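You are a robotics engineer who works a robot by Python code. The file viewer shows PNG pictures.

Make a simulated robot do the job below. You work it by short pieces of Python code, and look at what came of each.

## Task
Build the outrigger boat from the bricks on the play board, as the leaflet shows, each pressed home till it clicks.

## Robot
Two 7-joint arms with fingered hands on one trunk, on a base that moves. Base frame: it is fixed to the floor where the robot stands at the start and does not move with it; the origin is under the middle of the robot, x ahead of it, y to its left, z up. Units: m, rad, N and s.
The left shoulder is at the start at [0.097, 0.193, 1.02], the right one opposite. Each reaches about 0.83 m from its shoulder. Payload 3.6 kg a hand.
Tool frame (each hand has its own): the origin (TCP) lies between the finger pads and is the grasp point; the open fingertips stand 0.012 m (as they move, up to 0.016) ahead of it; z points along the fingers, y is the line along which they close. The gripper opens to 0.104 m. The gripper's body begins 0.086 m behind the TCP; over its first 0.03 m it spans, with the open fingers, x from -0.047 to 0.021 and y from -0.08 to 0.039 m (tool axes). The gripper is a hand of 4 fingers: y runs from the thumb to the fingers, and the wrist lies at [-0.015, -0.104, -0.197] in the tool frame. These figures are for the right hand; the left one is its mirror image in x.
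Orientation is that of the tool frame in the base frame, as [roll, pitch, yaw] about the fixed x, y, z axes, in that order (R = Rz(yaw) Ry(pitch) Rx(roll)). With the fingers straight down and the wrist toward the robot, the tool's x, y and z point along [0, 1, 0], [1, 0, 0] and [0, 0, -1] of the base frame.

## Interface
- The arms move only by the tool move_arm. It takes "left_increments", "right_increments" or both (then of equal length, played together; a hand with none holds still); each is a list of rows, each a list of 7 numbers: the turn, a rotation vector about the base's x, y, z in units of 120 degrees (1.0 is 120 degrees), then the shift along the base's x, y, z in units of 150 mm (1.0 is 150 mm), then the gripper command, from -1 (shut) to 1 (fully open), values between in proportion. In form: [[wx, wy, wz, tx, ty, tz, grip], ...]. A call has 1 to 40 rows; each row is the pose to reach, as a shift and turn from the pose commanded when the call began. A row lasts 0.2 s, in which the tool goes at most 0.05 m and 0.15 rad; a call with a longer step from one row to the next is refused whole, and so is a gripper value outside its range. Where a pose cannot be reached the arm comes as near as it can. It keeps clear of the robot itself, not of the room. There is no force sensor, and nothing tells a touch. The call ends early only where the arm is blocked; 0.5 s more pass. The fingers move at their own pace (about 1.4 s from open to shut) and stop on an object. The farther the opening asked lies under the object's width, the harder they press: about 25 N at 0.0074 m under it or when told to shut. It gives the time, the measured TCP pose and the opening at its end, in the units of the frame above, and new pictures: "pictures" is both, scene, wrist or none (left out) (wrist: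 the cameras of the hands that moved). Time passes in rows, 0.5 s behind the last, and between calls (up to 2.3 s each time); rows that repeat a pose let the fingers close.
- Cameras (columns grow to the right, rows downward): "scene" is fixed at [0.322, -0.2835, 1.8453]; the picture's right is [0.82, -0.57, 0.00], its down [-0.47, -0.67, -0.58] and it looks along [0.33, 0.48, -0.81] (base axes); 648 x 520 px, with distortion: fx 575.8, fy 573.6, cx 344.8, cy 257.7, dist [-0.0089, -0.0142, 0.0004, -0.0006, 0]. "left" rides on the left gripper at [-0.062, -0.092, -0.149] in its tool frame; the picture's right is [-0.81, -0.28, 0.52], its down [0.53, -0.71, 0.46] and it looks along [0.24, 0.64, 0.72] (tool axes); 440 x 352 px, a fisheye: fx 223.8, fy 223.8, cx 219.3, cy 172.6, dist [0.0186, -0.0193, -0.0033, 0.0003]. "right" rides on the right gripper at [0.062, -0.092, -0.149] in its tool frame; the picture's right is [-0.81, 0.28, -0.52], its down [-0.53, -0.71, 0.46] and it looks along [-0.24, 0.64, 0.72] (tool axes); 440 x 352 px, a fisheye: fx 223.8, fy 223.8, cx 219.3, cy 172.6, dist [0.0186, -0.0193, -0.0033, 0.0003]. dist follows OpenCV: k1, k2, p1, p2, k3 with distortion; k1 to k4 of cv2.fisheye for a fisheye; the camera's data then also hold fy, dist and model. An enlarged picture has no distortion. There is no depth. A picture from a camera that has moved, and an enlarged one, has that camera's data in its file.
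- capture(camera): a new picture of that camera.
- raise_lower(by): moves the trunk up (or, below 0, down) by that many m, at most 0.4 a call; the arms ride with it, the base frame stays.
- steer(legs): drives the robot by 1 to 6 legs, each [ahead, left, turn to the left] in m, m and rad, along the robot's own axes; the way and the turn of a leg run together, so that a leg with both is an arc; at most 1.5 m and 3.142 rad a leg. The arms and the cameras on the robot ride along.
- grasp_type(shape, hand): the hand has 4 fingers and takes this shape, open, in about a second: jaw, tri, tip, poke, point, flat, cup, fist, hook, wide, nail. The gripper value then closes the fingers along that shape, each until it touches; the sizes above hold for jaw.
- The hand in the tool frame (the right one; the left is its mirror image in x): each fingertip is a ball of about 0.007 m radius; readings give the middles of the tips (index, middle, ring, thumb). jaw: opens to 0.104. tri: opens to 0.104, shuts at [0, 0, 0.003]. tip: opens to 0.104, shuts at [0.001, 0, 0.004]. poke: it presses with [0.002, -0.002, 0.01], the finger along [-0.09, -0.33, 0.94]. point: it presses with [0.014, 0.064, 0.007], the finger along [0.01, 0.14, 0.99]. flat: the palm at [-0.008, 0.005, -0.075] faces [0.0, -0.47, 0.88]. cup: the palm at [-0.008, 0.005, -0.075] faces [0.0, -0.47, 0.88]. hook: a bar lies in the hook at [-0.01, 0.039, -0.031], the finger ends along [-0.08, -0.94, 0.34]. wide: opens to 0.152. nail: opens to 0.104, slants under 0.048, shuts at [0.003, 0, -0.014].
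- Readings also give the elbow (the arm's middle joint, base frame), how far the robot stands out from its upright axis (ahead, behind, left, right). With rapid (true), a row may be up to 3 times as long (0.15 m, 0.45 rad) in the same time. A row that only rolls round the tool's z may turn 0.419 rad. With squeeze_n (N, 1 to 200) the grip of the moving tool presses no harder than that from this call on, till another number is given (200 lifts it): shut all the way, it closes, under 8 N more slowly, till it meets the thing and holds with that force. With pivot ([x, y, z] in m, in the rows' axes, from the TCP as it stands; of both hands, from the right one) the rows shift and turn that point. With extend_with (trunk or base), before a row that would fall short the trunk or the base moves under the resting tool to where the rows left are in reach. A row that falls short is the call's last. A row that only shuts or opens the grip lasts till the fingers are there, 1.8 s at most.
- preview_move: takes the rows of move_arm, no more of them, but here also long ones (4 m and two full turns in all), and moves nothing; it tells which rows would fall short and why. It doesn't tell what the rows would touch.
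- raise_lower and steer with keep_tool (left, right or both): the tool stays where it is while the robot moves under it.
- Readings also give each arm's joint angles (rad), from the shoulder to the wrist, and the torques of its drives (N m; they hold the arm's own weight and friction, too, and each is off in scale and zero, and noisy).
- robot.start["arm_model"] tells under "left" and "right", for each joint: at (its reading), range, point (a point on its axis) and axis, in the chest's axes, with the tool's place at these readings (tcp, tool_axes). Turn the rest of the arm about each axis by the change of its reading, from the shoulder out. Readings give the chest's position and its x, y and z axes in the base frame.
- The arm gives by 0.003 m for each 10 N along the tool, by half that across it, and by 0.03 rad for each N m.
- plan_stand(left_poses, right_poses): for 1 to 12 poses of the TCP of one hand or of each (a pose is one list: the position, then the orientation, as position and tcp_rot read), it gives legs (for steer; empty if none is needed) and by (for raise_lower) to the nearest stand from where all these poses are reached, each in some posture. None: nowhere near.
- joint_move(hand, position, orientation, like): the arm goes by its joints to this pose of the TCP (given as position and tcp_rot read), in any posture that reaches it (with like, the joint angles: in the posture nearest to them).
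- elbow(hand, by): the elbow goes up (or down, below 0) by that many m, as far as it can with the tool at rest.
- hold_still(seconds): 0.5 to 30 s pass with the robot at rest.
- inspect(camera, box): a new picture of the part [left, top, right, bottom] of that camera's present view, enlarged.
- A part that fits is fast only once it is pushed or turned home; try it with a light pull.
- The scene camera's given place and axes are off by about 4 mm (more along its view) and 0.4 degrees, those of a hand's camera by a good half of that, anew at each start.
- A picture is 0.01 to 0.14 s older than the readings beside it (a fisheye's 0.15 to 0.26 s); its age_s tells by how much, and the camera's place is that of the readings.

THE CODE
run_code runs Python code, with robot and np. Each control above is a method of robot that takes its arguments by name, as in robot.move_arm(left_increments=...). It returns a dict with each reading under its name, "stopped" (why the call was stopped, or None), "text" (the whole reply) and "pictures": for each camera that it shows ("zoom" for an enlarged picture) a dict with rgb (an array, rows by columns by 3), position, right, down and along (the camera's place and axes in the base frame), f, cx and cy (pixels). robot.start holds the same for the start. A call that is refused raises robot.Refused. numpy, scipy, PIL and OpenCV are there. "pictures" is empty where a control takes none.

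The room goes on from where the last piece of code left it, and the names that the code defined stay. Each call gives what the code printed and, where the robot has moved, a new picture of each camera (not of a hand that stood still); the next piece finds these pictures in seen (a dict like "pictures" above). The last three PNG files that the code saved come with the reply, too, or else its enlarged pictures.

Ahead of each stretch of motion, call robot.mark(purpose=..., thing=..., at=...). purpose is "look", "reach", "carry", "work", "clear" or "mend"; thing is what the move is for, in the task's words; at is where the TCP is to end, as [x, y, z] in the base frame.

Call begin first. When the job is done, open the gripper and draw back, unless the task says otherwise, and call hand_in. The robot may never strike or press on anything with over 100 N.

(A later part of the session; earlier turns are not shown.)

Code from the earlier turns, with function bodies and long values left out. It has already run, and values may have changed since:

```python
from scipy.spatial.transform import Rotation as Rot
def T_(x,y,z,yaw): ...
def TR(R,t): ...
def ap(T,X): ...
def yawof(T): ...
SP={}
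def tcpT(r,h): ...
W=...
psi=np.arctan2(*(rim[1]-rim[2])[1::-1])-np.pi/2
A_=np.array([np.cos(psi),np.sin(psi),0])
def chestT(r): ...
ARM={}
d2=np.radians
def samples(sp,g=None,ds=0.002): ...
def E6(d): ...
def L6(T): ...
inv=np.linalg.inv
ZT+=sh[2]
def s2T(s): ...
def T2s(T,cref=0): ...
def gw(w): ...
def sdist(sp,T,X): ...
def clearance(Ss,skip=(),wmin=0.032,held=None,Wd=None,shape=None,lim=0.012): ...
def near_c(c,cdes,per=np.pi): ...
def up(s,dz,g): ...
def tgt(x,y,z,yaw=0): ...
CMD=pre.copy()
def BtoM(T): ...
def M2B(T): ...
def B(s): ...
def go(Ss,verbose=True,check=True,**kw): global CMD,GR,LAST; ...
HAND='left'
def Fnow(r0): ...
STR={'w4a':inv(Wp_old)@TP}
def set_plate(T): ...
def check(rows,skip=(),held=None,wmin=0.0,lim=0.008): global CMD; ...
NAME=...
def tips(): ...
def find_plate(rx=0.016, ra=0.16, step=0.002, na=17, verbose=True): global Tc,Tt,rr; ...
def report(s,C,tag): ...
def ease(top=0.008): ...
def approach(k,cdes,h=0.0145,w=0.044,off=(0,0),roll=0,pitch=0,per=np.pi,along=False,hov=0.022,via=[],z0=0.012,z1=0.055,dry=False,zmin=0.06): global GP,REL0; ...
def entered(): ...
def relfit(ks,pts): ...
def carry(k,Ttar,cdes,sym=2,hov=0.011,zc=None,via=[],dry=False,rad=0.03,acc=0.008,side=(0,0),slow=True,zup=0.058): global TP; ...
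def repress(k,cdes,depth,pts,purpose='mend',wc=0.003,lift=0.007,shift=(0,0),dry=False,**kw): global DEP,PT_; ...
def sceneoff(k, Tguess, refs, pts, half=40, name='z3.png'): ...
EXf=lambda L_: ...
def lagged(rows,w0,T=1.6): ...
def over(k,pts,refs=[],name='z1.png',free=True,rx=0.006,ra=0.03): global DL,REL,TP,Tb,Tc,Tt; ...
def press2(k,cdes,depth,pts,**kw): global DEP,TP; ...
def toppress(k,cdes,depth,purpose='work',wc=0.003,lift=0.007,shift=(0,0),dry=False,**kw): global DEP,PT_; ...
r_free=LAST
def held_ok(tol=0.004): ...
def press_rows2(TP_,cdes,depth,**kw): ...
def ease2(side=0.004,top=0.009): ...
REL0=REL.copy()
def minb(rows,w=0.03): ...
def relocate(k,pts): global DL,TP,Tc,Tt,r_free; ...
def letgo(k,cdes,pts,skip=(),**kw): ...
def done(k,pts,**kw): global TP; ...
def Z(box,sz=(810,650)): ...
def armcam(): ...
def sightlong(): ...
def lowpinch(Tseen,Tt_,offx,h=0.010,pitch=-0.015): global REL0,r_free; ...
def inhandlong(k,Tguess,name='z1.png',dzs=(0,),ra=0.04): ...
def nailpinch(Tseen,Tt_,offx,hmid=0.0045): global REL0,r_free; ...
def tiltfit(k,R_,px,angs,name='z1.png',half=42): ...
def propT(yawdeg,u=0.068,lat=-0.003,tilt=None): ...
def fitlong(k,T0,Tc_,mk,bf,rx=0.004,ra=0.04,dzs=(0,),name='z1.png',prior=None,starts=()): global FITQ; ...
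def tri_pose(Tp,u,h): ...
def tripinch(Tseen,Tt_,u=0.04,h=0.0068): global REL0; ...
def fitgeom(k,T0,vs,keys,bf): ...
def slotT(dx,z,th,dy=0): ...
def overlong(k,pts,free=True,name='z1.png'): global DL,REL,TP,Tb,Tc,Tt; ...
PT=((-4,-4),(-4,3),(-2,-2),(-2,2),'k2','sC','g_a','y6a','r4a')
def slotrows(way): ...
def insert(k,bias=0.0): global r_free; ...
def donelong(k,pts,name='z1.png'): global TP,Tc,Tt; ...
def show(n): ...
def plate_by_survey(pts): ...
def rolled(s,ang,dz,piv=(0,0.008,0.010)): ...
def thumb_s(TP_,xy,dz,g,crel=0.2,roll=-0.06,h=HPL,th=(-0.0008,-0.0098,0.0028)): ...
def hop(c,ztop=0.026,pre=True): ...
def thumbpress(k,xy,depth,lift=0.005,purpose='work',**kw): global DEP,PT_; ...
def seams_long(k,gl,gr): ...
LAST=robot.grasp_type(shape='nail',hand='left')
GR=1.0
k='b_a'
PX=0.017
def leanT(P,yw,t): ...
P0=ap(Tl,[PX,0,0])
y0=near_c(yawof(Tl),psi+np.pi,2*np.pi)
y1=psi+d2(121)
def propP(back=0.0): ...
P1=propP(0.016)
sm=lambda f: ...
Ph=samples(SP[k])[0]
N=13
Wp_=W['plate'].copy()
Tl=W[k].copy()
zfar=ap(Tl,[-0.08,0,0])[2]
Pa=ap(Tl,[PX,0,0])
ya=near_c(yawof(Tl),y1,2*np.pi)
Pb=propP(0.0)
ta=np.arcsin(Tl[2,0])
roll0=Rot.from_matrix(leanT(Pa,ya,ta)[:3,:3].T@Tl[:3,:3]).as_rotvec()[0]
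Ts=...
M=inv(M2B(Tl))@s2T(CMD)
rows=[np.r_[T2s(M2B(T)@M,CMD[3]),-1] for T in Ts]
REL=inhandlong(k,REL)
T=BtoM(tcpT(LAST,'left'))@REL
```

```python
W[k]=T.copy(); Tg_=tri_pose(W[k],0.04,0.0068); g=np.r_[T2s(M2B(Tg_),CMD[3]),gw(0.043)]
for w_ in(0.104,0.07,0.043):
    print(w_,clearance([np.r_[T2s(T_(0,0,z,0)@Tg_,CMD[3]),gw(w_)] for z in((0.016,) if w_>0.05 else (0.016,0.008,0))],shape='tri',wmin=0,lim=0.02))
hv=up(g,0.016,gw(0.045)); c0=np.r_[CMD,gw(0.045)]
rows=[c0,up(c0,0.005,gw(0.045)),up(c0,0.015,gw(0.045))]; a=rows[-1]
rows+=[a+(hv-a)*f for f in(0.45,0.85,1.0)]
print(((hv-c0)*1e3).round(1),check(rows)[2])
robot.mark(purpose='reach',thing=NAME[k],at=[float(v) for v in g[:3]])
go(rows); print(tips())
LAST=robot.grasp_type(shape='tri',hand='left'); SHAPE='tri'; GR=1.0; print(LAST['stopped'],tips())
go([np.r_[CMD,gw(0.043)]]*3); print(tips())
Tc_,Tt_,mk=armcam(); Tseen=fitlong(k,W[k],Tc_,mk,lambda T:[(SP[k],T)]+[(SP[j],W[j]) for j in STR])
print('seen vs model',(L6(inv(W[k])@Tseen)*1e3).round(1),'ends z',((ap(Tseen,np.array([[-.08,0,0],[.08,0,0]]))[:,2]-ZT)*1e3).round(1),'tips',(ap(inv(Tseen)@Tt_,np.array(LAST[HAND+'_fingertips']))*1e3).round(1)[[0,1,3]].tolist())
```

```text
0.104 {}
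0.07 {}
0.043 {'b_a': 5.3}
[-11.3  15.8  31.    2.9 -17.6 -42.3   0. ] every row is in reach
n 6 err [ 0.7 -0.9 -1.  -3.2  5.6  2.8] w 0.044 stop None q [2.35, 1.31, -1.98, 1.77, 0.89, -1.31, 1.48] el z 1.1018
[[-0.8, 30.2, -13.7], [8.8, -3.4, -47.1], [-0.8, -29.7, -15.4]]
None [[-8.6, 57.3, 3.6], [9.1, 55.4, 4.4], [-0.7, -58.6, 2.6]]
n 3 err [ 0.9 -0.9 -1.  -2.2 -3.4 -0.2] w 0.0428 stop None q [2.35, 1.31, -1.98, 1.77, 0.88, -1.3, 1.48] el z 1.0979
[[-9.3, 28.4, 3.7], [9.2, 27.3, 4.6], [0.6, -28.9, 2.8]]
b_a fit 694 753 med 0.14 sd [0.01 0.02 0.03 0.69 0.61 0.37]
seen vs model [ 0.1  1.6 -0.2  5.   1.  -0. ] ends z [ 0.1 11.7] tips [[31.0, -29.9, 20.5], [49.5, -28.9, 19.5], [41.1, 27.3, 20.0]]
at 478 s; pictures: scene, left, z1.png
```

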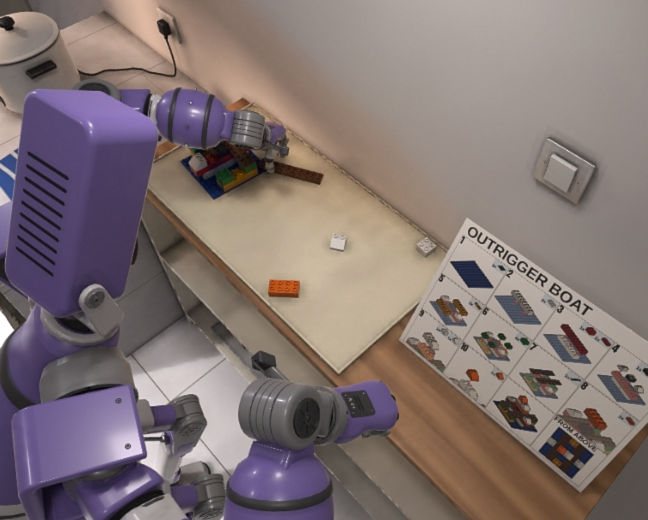

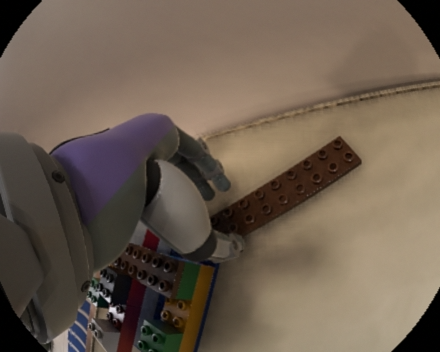

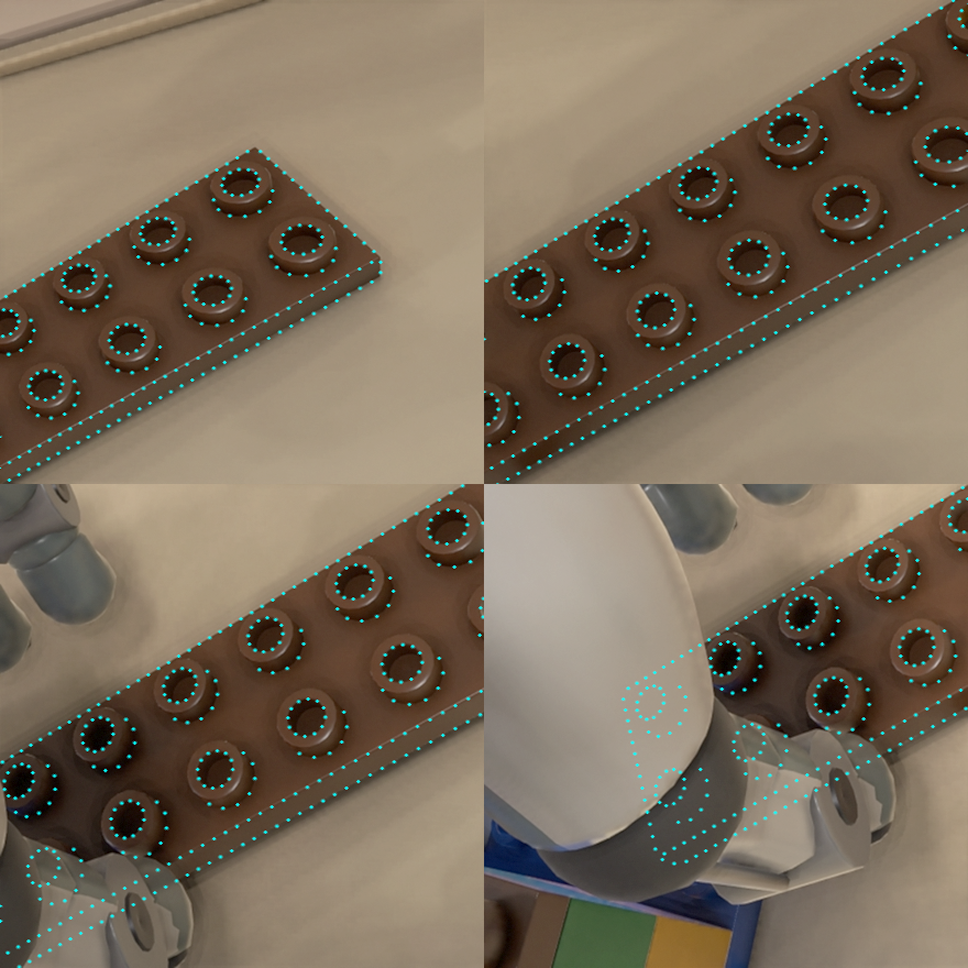

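```python
W[k]=Tseen.copy(); GP['k']=k
tripinch(Tseen,Tt_,u=0.04,h=0.0068); print(LAST['left_width'])
REL=inhandlong(k,REL0); print(held_ok())
```

```text
delta [ -1.7  -0.3 -16.7   2.4   3.9   4.9]
n 10 err [ 0.3  0.9 -0.3 -4.6 -0.3 -3.1] w 0.027 stop None q [2.31, 1.31, -1.99, 1.77, 0.86, -1.28, 1.52] el z 1.0971
[[-7.8, 18.2, 3.5], [8.7, 19.5, 3.7], [-0.1, -24.0, 2.5]]
0.027
b_a fit 589 639 med 0.13 sd [0.01 0.02 0.03 0.66 0.58 0.38]
in hand vs guess [-0.7  1.   0.2  4.2  3.3 17.5] tips [[32.5, -19.9, 3.6], [49.0, -21.4, 3.5], [41.0, 22.2, 3.7]] ends z [-0.8 11. ]
True
at 481 s; pictures: scene, left, z1.png
```

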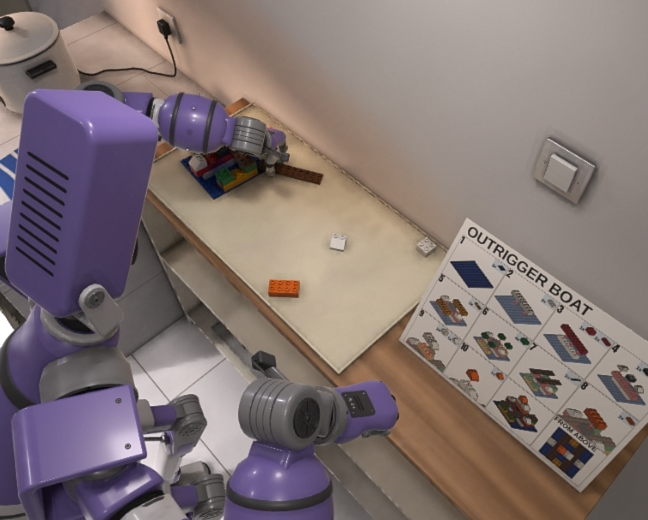

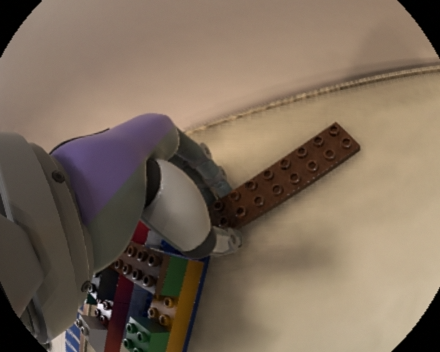

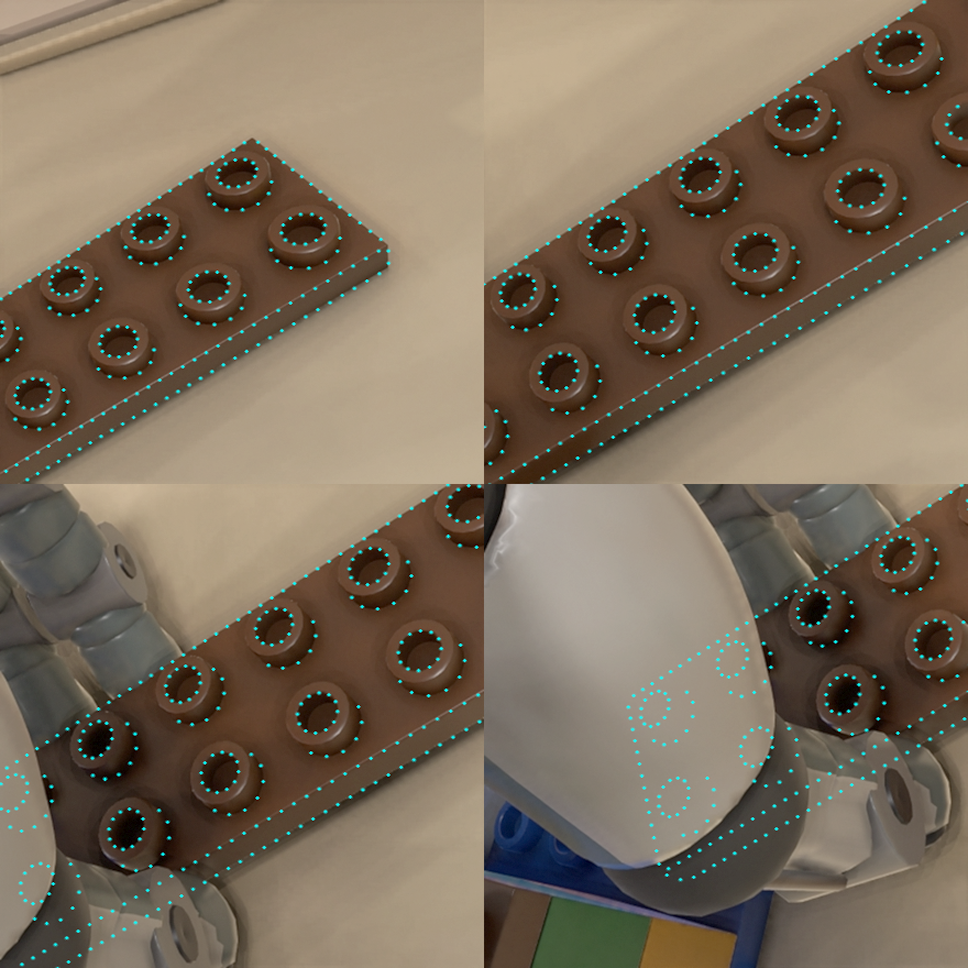

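```python
TP0=tgt(-2,0,2,np.pi/2); TP=TP0.copy()
rows=carry(k,slotT(0.001,0,0.1),-7,sym=1,hov=0.029,zup=0.085,zc=0.105,slow=True,acc=0.006,dry=True); TP=TP0.copy()
for s in rows[:8]:
    T=BtoM(s2T(s))@REL; print(((s-np.r_[CMD,GR])*1e3).round(0)[:6],{j:round(float(sdist(SP[j],W[j],ap(T,Ph)).min()*1e3),1) for j in('y6a','g_d','b_b')})
print(ARM['left'] if 0 else [j['range'] for j in robot.start['arm_model']['left']['joints']] if 'joints' in robot.start['arm_model']['left'] else robot.start['arm_model']['left'].keys())
C=chestT(LAST); report(rows[-1],C,'hover'); report(up(rows[-1],-0.027,-1),C,'down')
```

```text
c -6 tilt [   5. -122.] 19 {'k2': 7.7, 'y6a': 8.0, 'g_d': 6.9, 'b_b': 7.0, 'sC': 6.3} every row is in reach
[0. 0. 3. 0. 0. 0.] {'y6a': 6.9, 'g_d': 9.3, 'b_b': 25.2}
[0. 0. 8. 0. 0. 0.] {'y6a': 6.9, 'g_d': 7.1, 'b_b': 20.5}
[ 0.  0. 17.  0.  0.  0.] {'y6a': 8.0, 'g_d': 6.9, 'b_b': 13.1}
[ 0.  0. 31.  0.  0.  0.] {'y6a': 16.3, 'g_d': 6.9, 'b_b': 7.0}
[-0.  0. 50. -2. -0. -0.] {'y6a': 33.4, 'g_d': 16.3, 'b_b': 12.1}
[ -9.   9.  71. -45.  -5.  -7.] {'y6a': 52.1, 'g_d': 33.2, 'b_b': 26.9}
[ -28.   27.   75. -136.  -15.  -23.] {'y6a': 53.5, 'g_d': 34.5, 'b_b': 28.2}
[ -48.   46.   78. -235.  -27.  -39.] {'y6a': 54.7, 'g_d': 35.5, 'b_b': 29.1}
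dict_keys(['at', 'range', 'point', 'axis', 'slides', 'tcp', 'tool_axes'])
hover el 1.03 q1 2.6 mg 0.37 gap 0.092 | el 1.20 q1 1.3 mg 0.44 gap 0.092 | el 1.24 q1 1.1 mg 0.38 gap 0.092 | el 1.25 q1 1.0 mg 0.35 gap 0.092
down el 1.02 q1 2.6 mg 0.36 gap 0.092 | el 1.04 q1 2.5 mg 0.48 gap 0.092 | el 1.20 q1 1.3 mg 0.48 gap 0.092 | el 1.24 q1 1.0 mg 0.41 gap 0.092
at 481 s; pictures: scene
```

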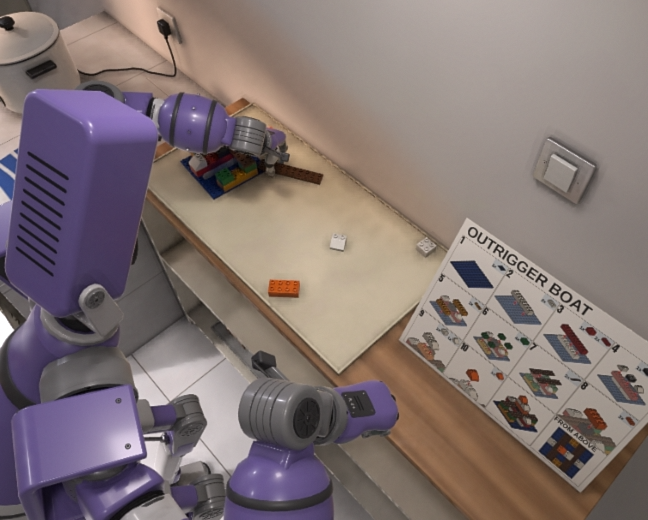

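```python
TP=TP0.copy()
carry(k,slotT(0.001,0,0.1),-7,sym=1,hov=0.029,zup=0.088,zc=0.105,slow=True,acc=0.006); TP=TP0.copy(); print(tips())
PTb=PT; PT=((-4,-4),(-4,-2.5),(-4,3),'k2','sC','y6a','b_b','g_a')
overlong(k,PT)
```

```text
c -6 tilt [   5. -122.] 19 {'k2': 7.7, 'g_d': 6.9, 'b_b': 6.9, 'sC': 6.3} every row is in reach
n 19 err [ 0.2  1.   0.7  5.5  0.9 -1.2] w 0.0283 stop None q [2.56, 2.1, -1.84, 1.92, 1.32, -0.96, 0.12] el z 1.0328
[[-9.0, 18.8, 3.5], [8.9, 19.1, 3.2], [-1.5, -23.3, 2.7]]
b_a fit 618 633 med 0.16 sd [0.01 0.02 0.03 0.7  0.58 0.38]
in hand vs guess [ -0.   -0.2  -1.6  -8.  -42.2   7.3] tips [[31.4, -20.5, 3.7], [49.3, -21.2, 3.4], [39.9, 21.4, 3.6]] ends z [68.1 74.8]
plate moved [0.5 0.5 5. ] score 1.35
survey med 0.27 1261 vs pred [-0.   0.1 -0.2  2.2 -1.3 -3. ]
OFF [   0.7    0.3   27.2   40.7 -112.3    8.8]
at 485 s; pictures: scene, left, z1.png, z2.png
```

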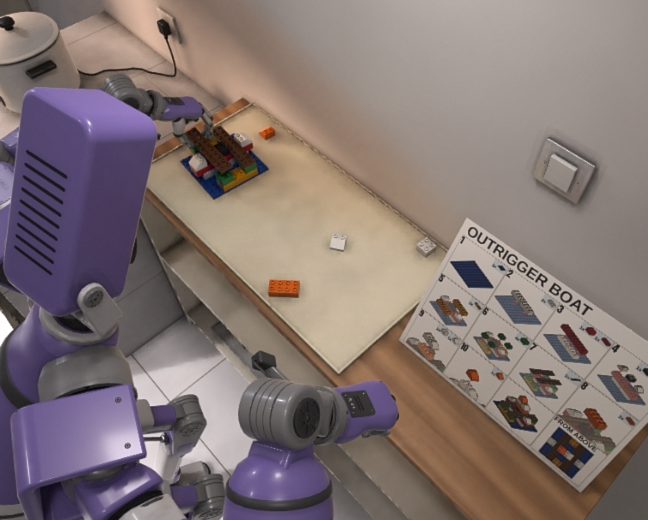

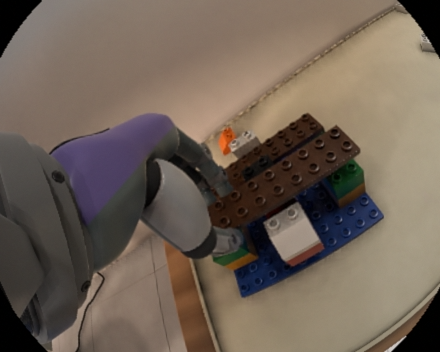

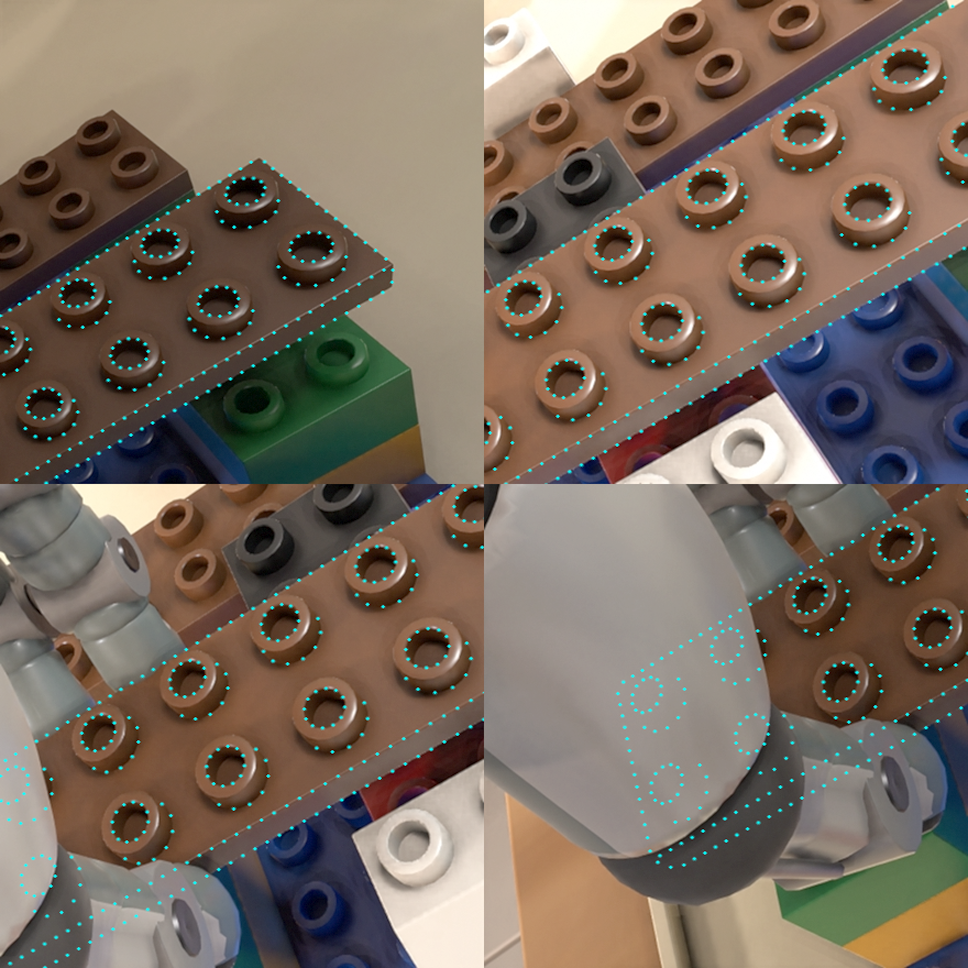

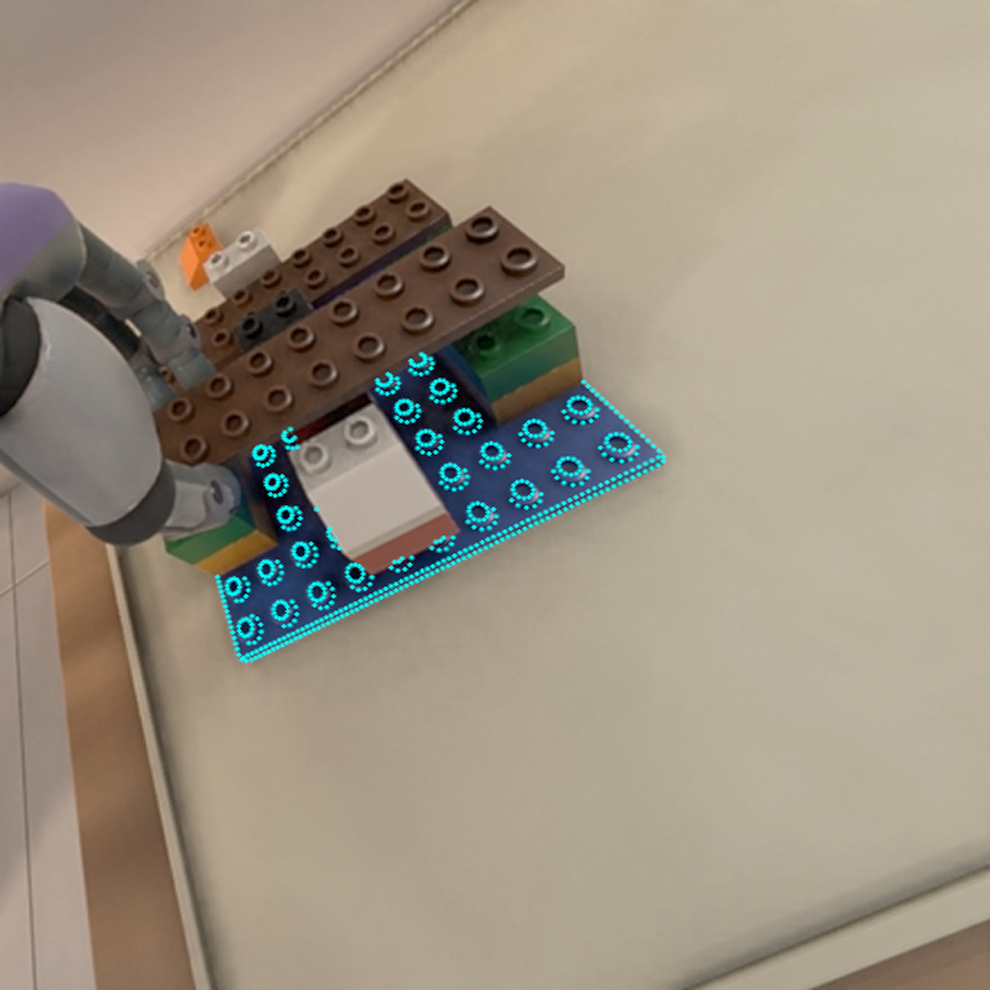

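```python
rows=slotrows([(0.001,0.025,0.1),(-0.0009,0.0185,0.1),(0,0.011,0),(0,0.002,0)])
print(check(rows,skip=[k],wmin=0.028))
insert(k); overlong(k,PT,free=False)
```

```text
(4, {'k2': 7.2, 'g_b': 1.7, 'b_b': 7.7}, 'every row is in reach')
n 12 err [ 0.3 -0.6  1.5  0.5  4.6 -0.4] w 0.0286 stop None q [2.52, 2.02, -1.86, 1.82, 1.41, -1.0, 0.08] el z 1.0458
F [ 0.1 -0.1  0.1] [[-9.0, 18.8, 3.5], [8.9, 19.1, 3.2], [-0.3, -24.2, 3.3]]
b_a fit 573 593 med 0.14 sd [0.01 0.02 0.03 0.72 0.58 0.37]
in hand vs guess [  0.6   0.5  -0.2   1.2 -10.3 -14.7] tips [[31.2, -20.5, 3.6], [49.1, -21.0, 3.1], [40.3, 22.4, 2.7]] ends z [55.  57.4]
survey med 0.33 1216 vs pred [ 0.5  0.6  0.6  3.2 -1.5 -1.6]
OFF [ -0.2   0.5  10.9  13.7   2.2 -19.7]
at 487 s; pictures: scene, left, z1.png
```

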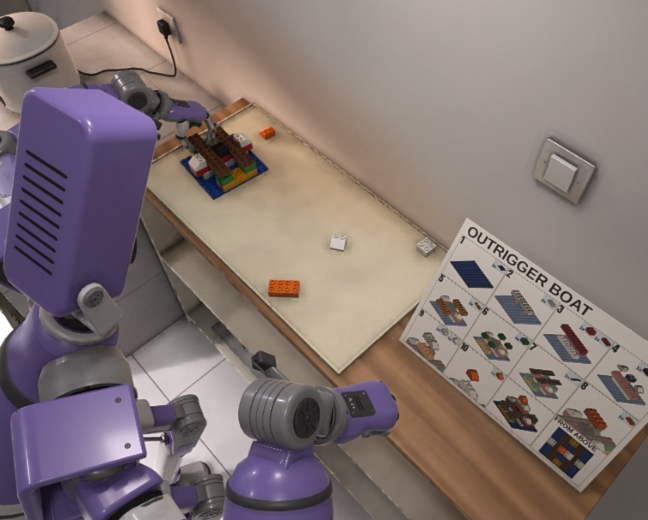

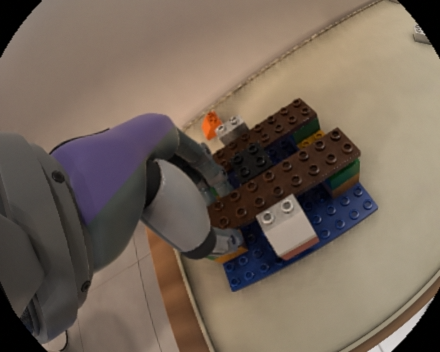

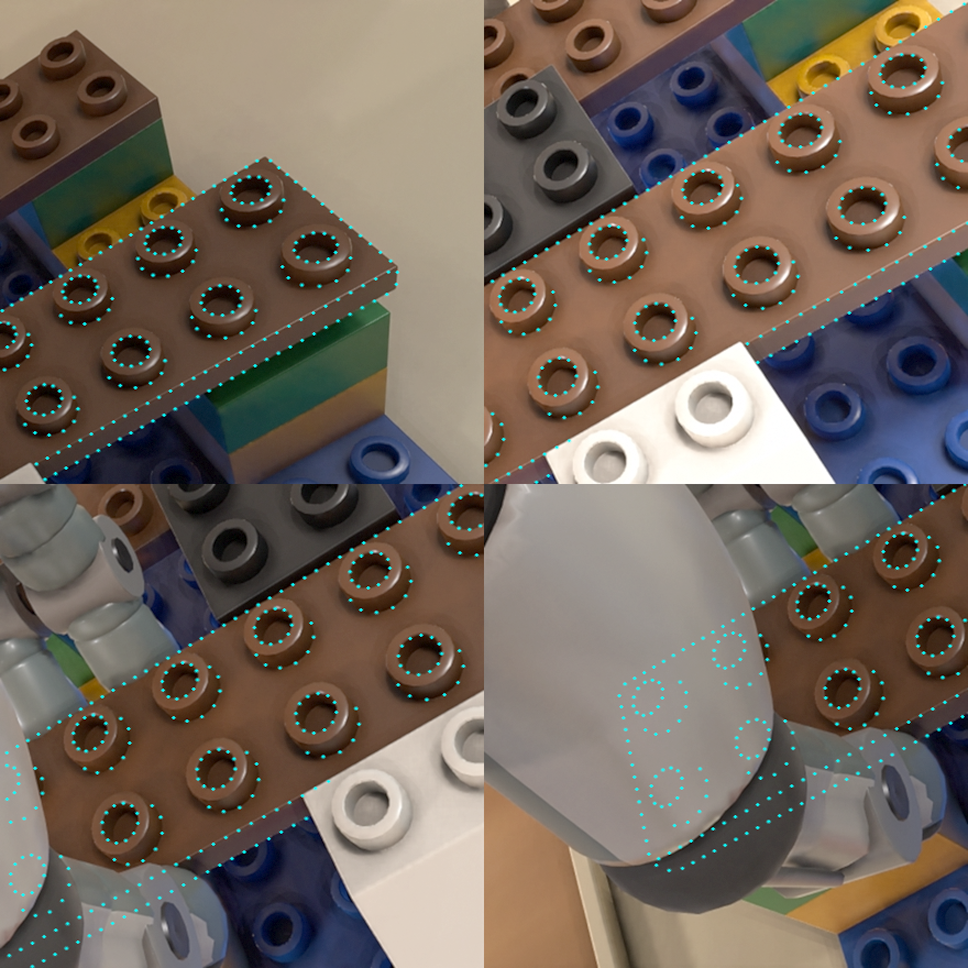

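```python
robot.mark(purpose='carry',thing=NAME[k],at=[float(v) for v in slotrows([(0,0.002,0)])[0][:3]])
go(slotrows([(0,z,0) for z in(.0095,.0075,.0058,.0043,.003,.002,.0017,.0017,.0017)])); print('F',Fnow(r_free),tips())
overlong(k,PT,free=False); print(entered())
```

```text
n 9 err [ 0.3  0.3  3.   1.9  1.2 -1. ] w 0.0269 stop None q [2.52, 2.03, -1.88, 1.82, 1.4, -0.97, 0.11] el z 1.0414
F [0.2 0.2 2. ] [[-9.0, 18.8, 3.5], [8.0, 19.8, 4.6], [-0.3, -24.2, 3.3]]
b_a fit 559 583 med 0.20 sd [0.01 0.02 0.03 0.73 0.59 0.38]
in hand vs guess [-0.1  0.2  0.2  0.  -3.7 -2.5] tips [[31.4, -20.6, 3.3], [48.3, -21.8, 1.4], [40.4, 22.3, 2.4]] ends z [49.  49.1]
survey med 0.32 1175 vs pred [ 1.2 -0.8  1.1  0.5 -2.8 -2.8]
OFF [-0.  -0.   3.7  1.  -0.9  1.6]
along the view [ 0.  -0.   3.7]
True
at 489 s; pictures: scene, left, z1.png
```

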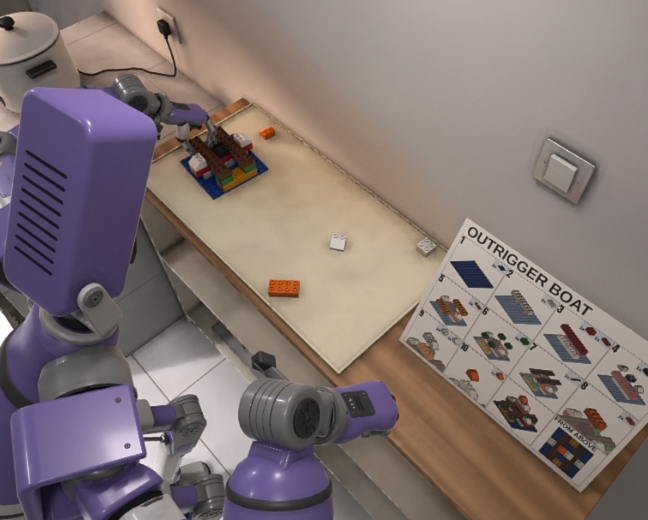

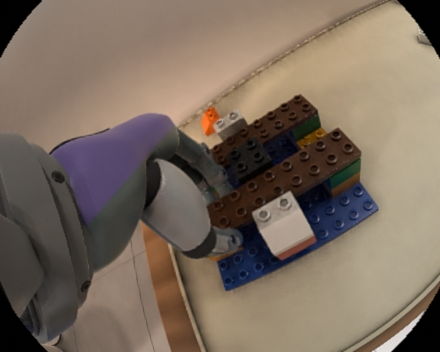

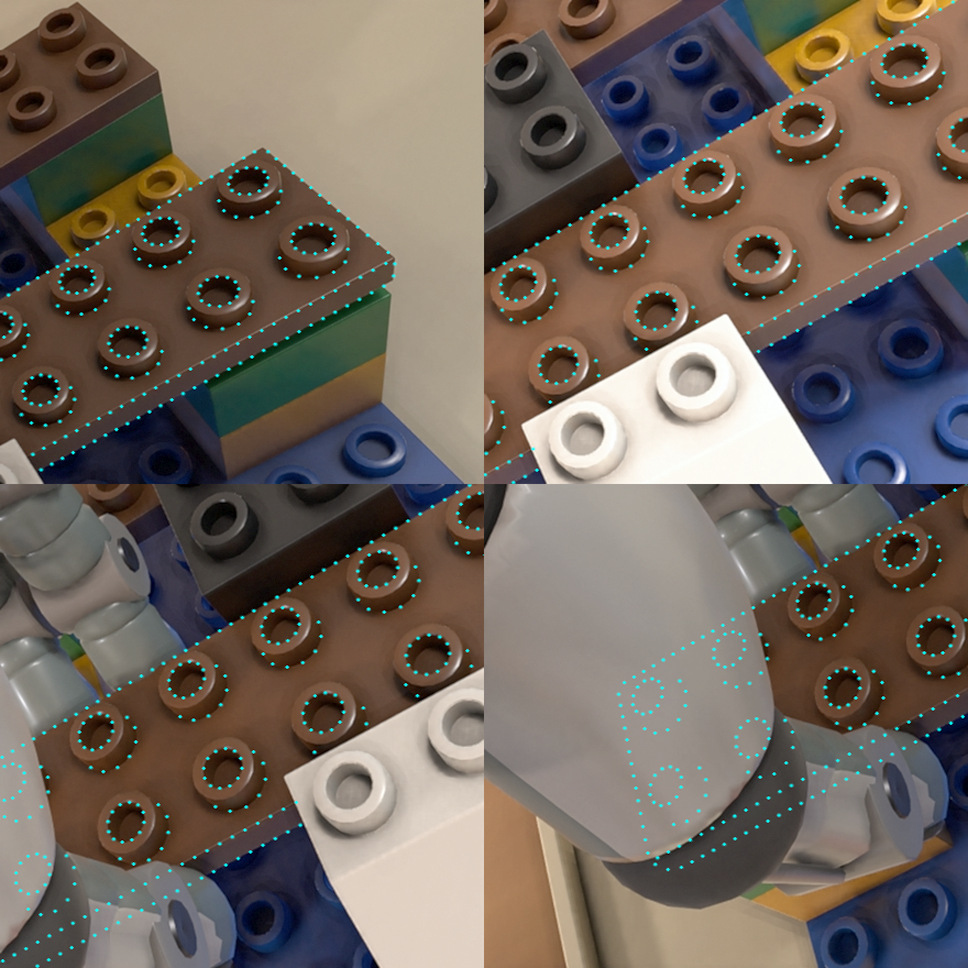

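```python
gc=gw(0.014); TH=(-0.0005,-0.0148,0.0028)
KW=dict(crel=0.0,roll=0.0)
top=thumb_s(TP,(0,0.040),0.0095,gc,th=TH,**KW)
c0=up(CMD,0.0018,-1); c1=up(c0,0,gw(0.040)); H=top[2]-c1[2]
rows=[up(c0,0,gw(0.033)),c1,up(c1,H*.25,gw(0.040)),up(c1,H*.7,gw(0.040)),up(c1,H,gw(0.040))]; s0=up(c1,H,gc)
rows+=[s0+(top-s0)*f for f in(0.2,0.6,0.9,1,1,1)]
Wd=dict(W); Wd[k]=T_(0,0,0.0037,0)@TP
lg=lagged(rows,LAST['left_width'])
print(clearance([np.r_[T2s(BtoM(s2T(s)),s[3]),s[6]] for s in lg[1:]],wmin=0,Wd=Wd,lim=0.008),((top-c1)*1e3).round(1),check(rows)[2])
print(clearance([np.r_[T2s(BtoM(s2T(s)),s[3]),s[6]] for s in [thumb_s(TP,(0,y),-0.004,gc,th=TH,**KW) for y in(.04,-.04)]],wmin=0,skip=[k],lim=0.01))
```

```text
{'g_b': 6.5, 'b_a': 2.3, 'b_b': 6.4} [  13.8    0.9   21.7    5.1   52.6   17.7 -500. ] every row is in reach
{'k2': 7.7, 'g_a': 9.7, 'g_b': 8.8}
at 489 s; pictures: scene
```

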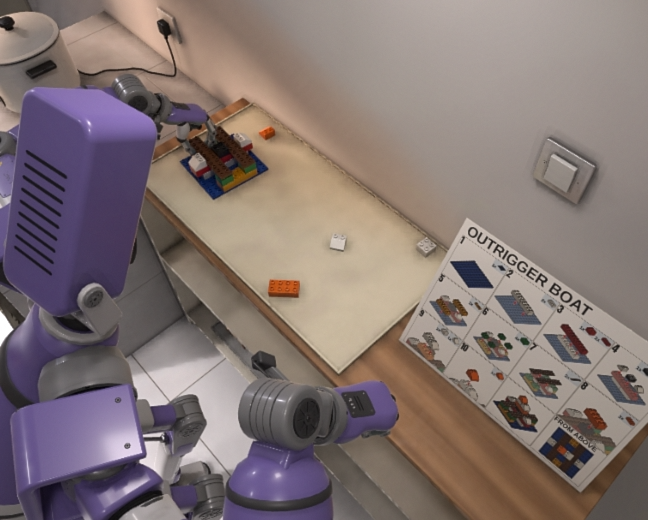

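```python
rows[0][6]=gw(0.032)
robot.mark(purpose='work',thing=NAME[k],at=[float(v) for v in top[:3]])
go(rows,squeeze_n=200); print(tips()); W[k]=TP.copy(); STR[k]=inv(W['plate'])@TP
relocate(k,PT); T=donelong(k,PT)
```

```text
n 11 err [-0.3  0.6 -0.5 -3.2 -1.4 -2.5] w 0.0122 stop None q [2.52, 1.97, -1.83, 1.81, 1.36, -1.05, 0.14] el z 1.0538
[[-8.9, 14.6, 4.2], [8.8, 13.7, 4.5], [0.7, -14.5, 3.3]]
plate moved [ -0.8   0.  -10. ] score 1.35
survey med 0.28 1280 vs pred [-0.2  1.4  1.3  6.4  2.8  6.7]
DL [ -0.9   0.3   0.1   6.    0.8 -12.5] tips [[29.8, 31.6, 27.5], [29.0, 49.3, 27.2], [0.8, 41.4, 28.3]]
plate moved [ 0.5  0.  10. ] score 1.32
survey med 0.3 1278 vs pred [ 0.6  0.3  1.4  1.3 -2.2 -0.5]
b_a fit 642 712 med 0.23 sd [0.01 0.01 0.03 0.86 0.57 0.26]
OFF [ 0.1  0.   3.6 -0.5 -3.6 -0.1] gaps at y=-64,0,64 [3.6 3.6 3.6] tips [[29.8, 31.6, 27.5], [29.0, 49.3, 27.2], [0.8, 41.4, 28.4]]
at 493 s; pictures: scene, left, z2.png, z1.png
```

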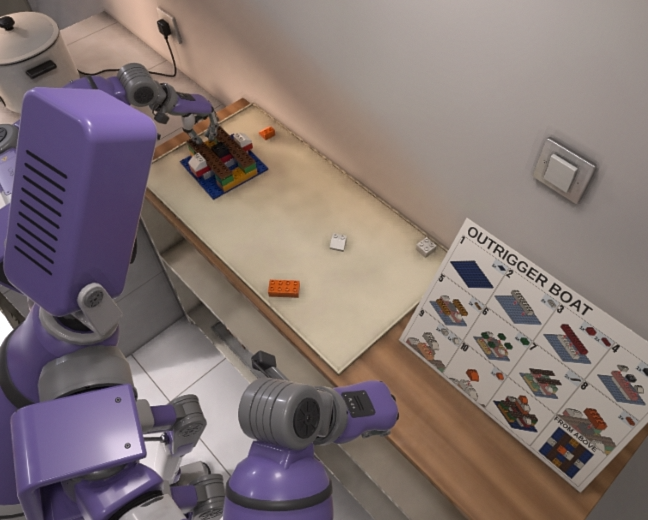

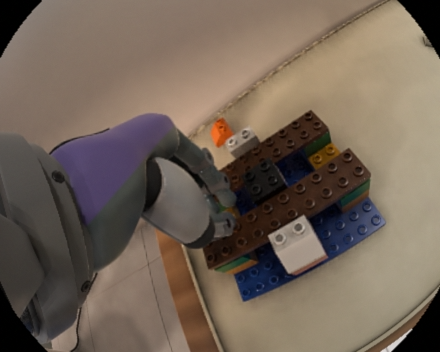

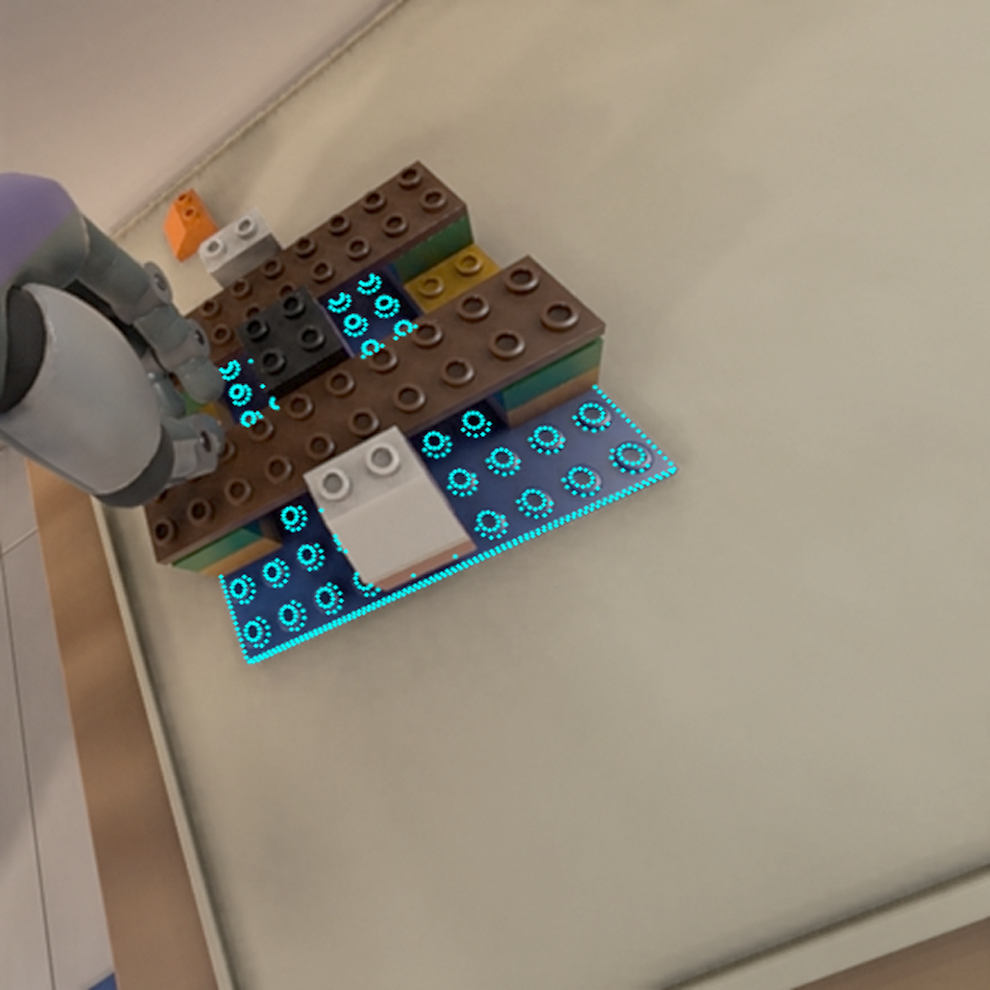

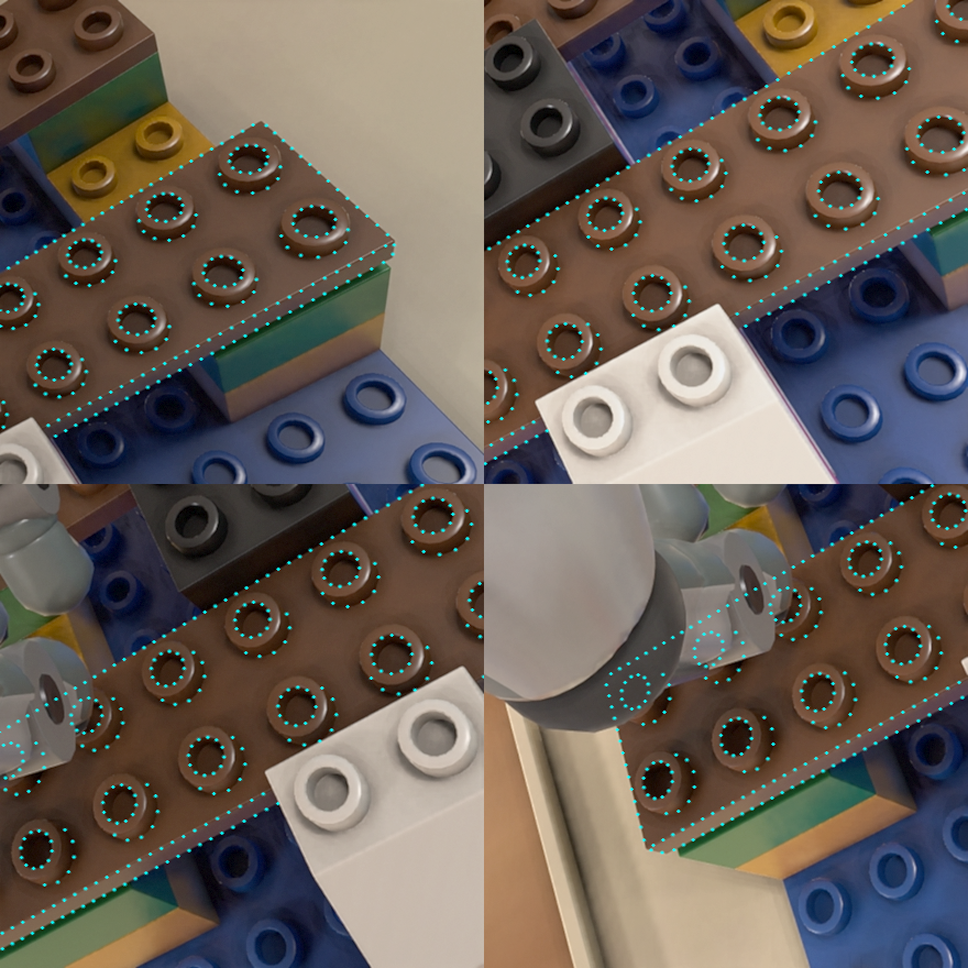

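```python
relocate(k,PT)
thumbpress(k,(0.0008,0.0405),0.0235,lift=0.0075,**KW)
T=donelong(k,PT)
```

```text
plate moved [ -0.5   0.  -10. ] score 1.37
survey med 0.28 1276 vs pred [-0.2  1.4  1.3  6.5  2.8  6.7]
DL [ -0.9   0.3   0.1   6.1   0.8 -12.5] tips [[29.8, 31.6, 27.5], [29.0, 49.3, 27.2], [0.8, 41.4, 28.3]]
n 10 err [ 1.  -2.5 20.9 -4.1 -0.9 -7.5] w 0.0139 stop None q [2.49, 1.96, -1.85, 1.81, 1.36, -1.0, 0.17] el z 1.0521
F [-7.   1.4 37.8] [[-8.9, 14.6, 4.2], [8.8, 14.1, 4.3], [1.0, -14.4, 2.6]]
plate moved [ 0.5 -1.2  0. ] score 1.34
survey med 0.3 1227 vs pred [0.2 1.2 1.1 5.7 1.2 5.8]
b_a fit 574 636 med 0.21 sd [0.01 0.01 0.03 0.84 0.63 0.28]
OFF [  0.1  -0.    1.4 -21.9  -6.5   0. ] gaps at y=-64,0,64 [2.8 1.4 0. ] tips [[30.8, 29.1, 14.6], [30.2, 46.8, 14.5], [1.7, 38.9, 16.1]]
at 495 s; pictures: scene, left, z2.png, z1.png
```

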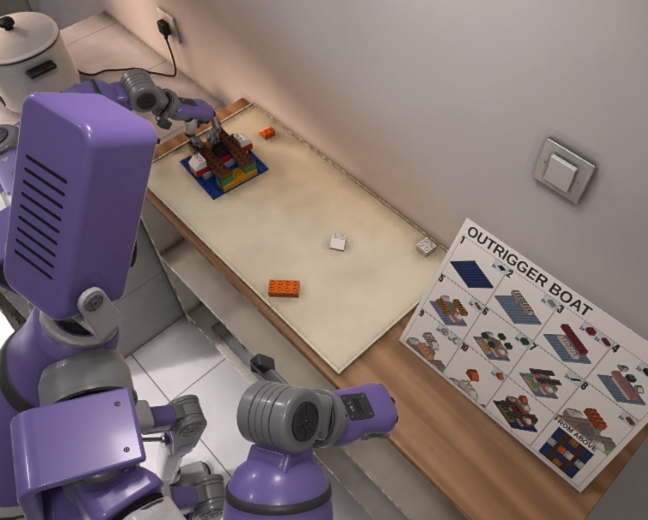

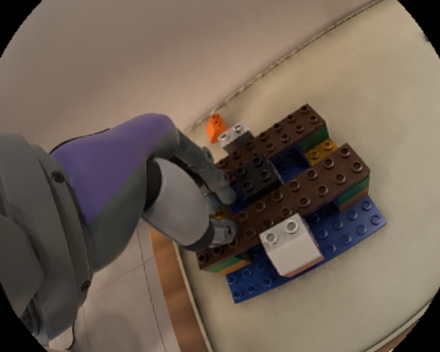

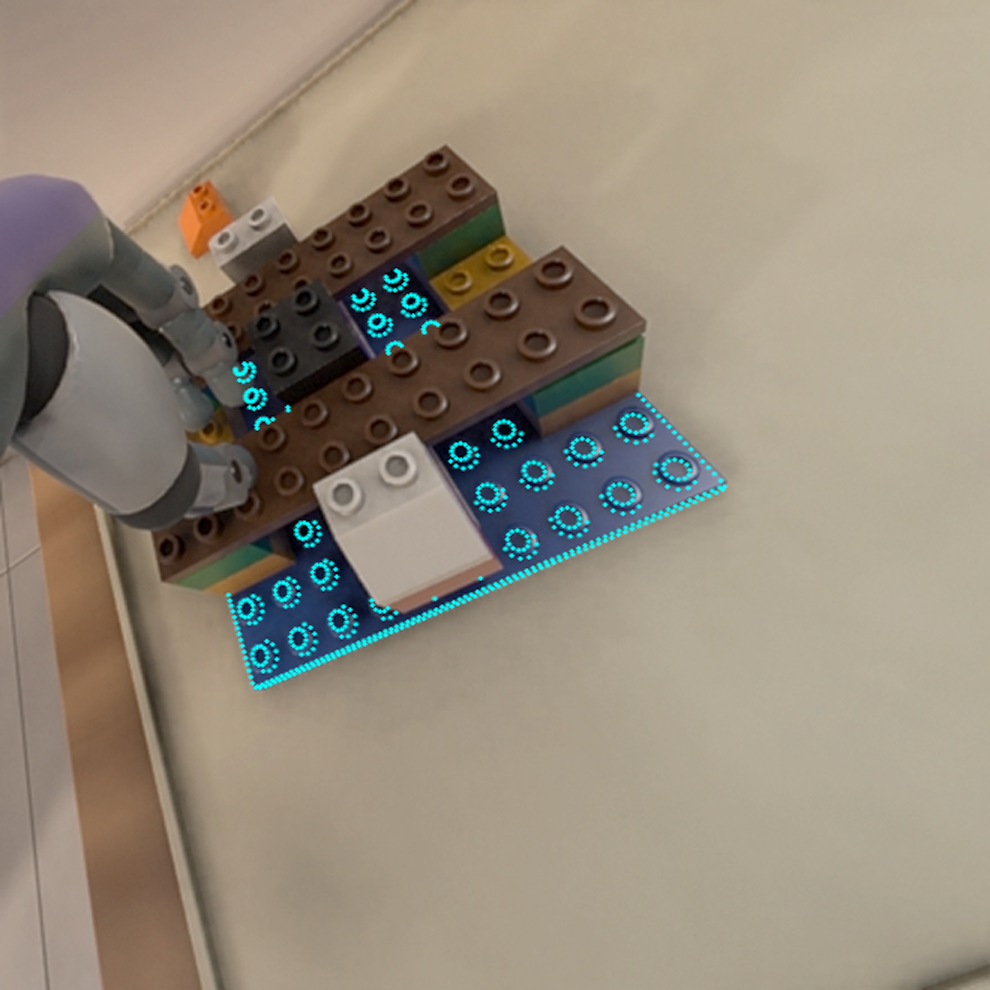

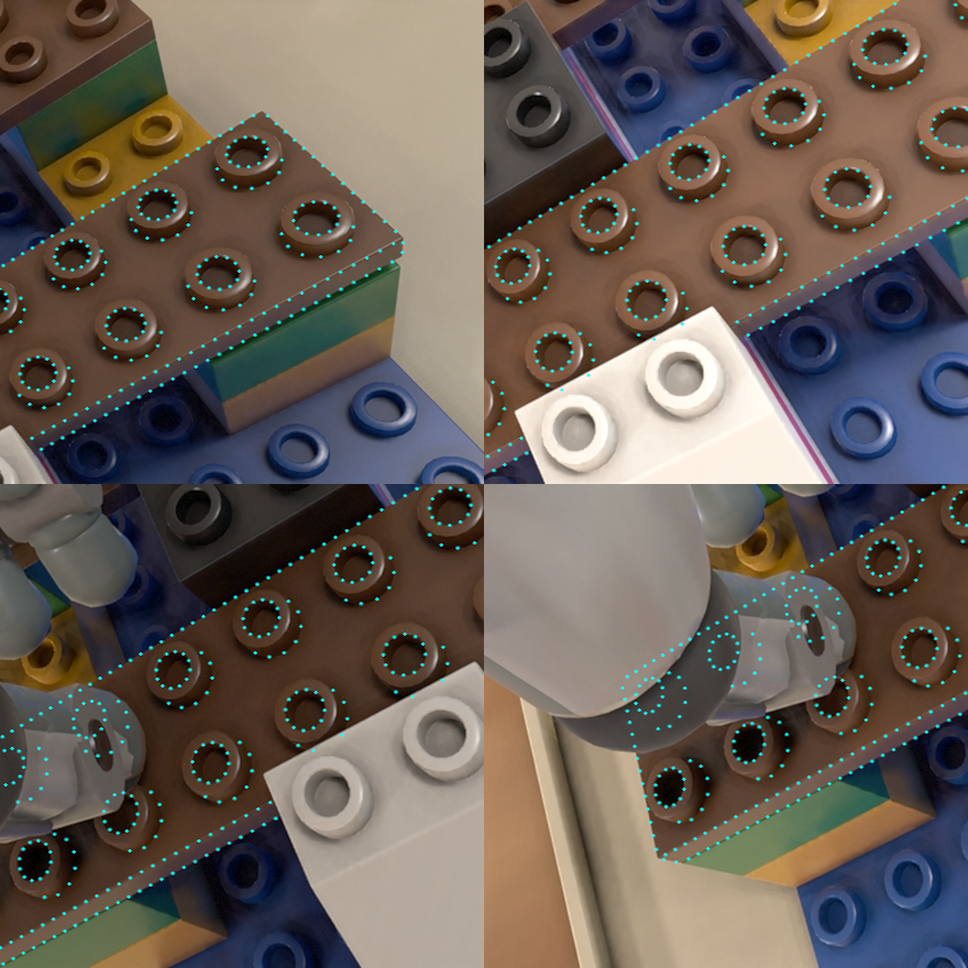

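```python
c=thumb_s(TP,(0.0008,-0.0395),0.008,gc,th=np.array(LAST['left_fingertips'])[3],**KW); rows=hop(c,ztop=0.024)
fine=np.vstack([rows[i]+(rows[i+1]-rows[i])*f for i in range(3,len(rows)-1) for f in(0,.5)])
print(len(rows),check(fine[:40],skip=['plate'])[1],check(rows)[2])
robot.mark(purpose='work',thing=NAME[k],at=[float(v) for v in c[:3]])
go(rows); print(tips())
relocate(k,PT)
```

```text
16 {'b_a': 4.6} every row is in reach
n 16 err [-0.3  0.2  0.7 -3.1  1.1 -0.3] w 0.0125 stop None q [2.52, 1.92, -1.88, 2.05, 1.19, -1.08, 0.49] el z 1.0532
[[-8.9, 14.6, 4.2], [8.8, 14.1, 4.3], [0.1, -14.8, 2.2]]
plate moved [-0.5  2.3 10. ] score 1.40
survey med 0.23 1138 vs pred [-0.2  0.9  0.2  3.1 -2.3 -1.5]
DL [-1.6 -0.   0.3  6.  -0.1 -0.1] tips [[30.2, -50.7, 25.7], [29.7, -33.0, 25.6], [0.8, -41.8, 27.7]]
at 498 s; pictures: scene, left, z2.png
```

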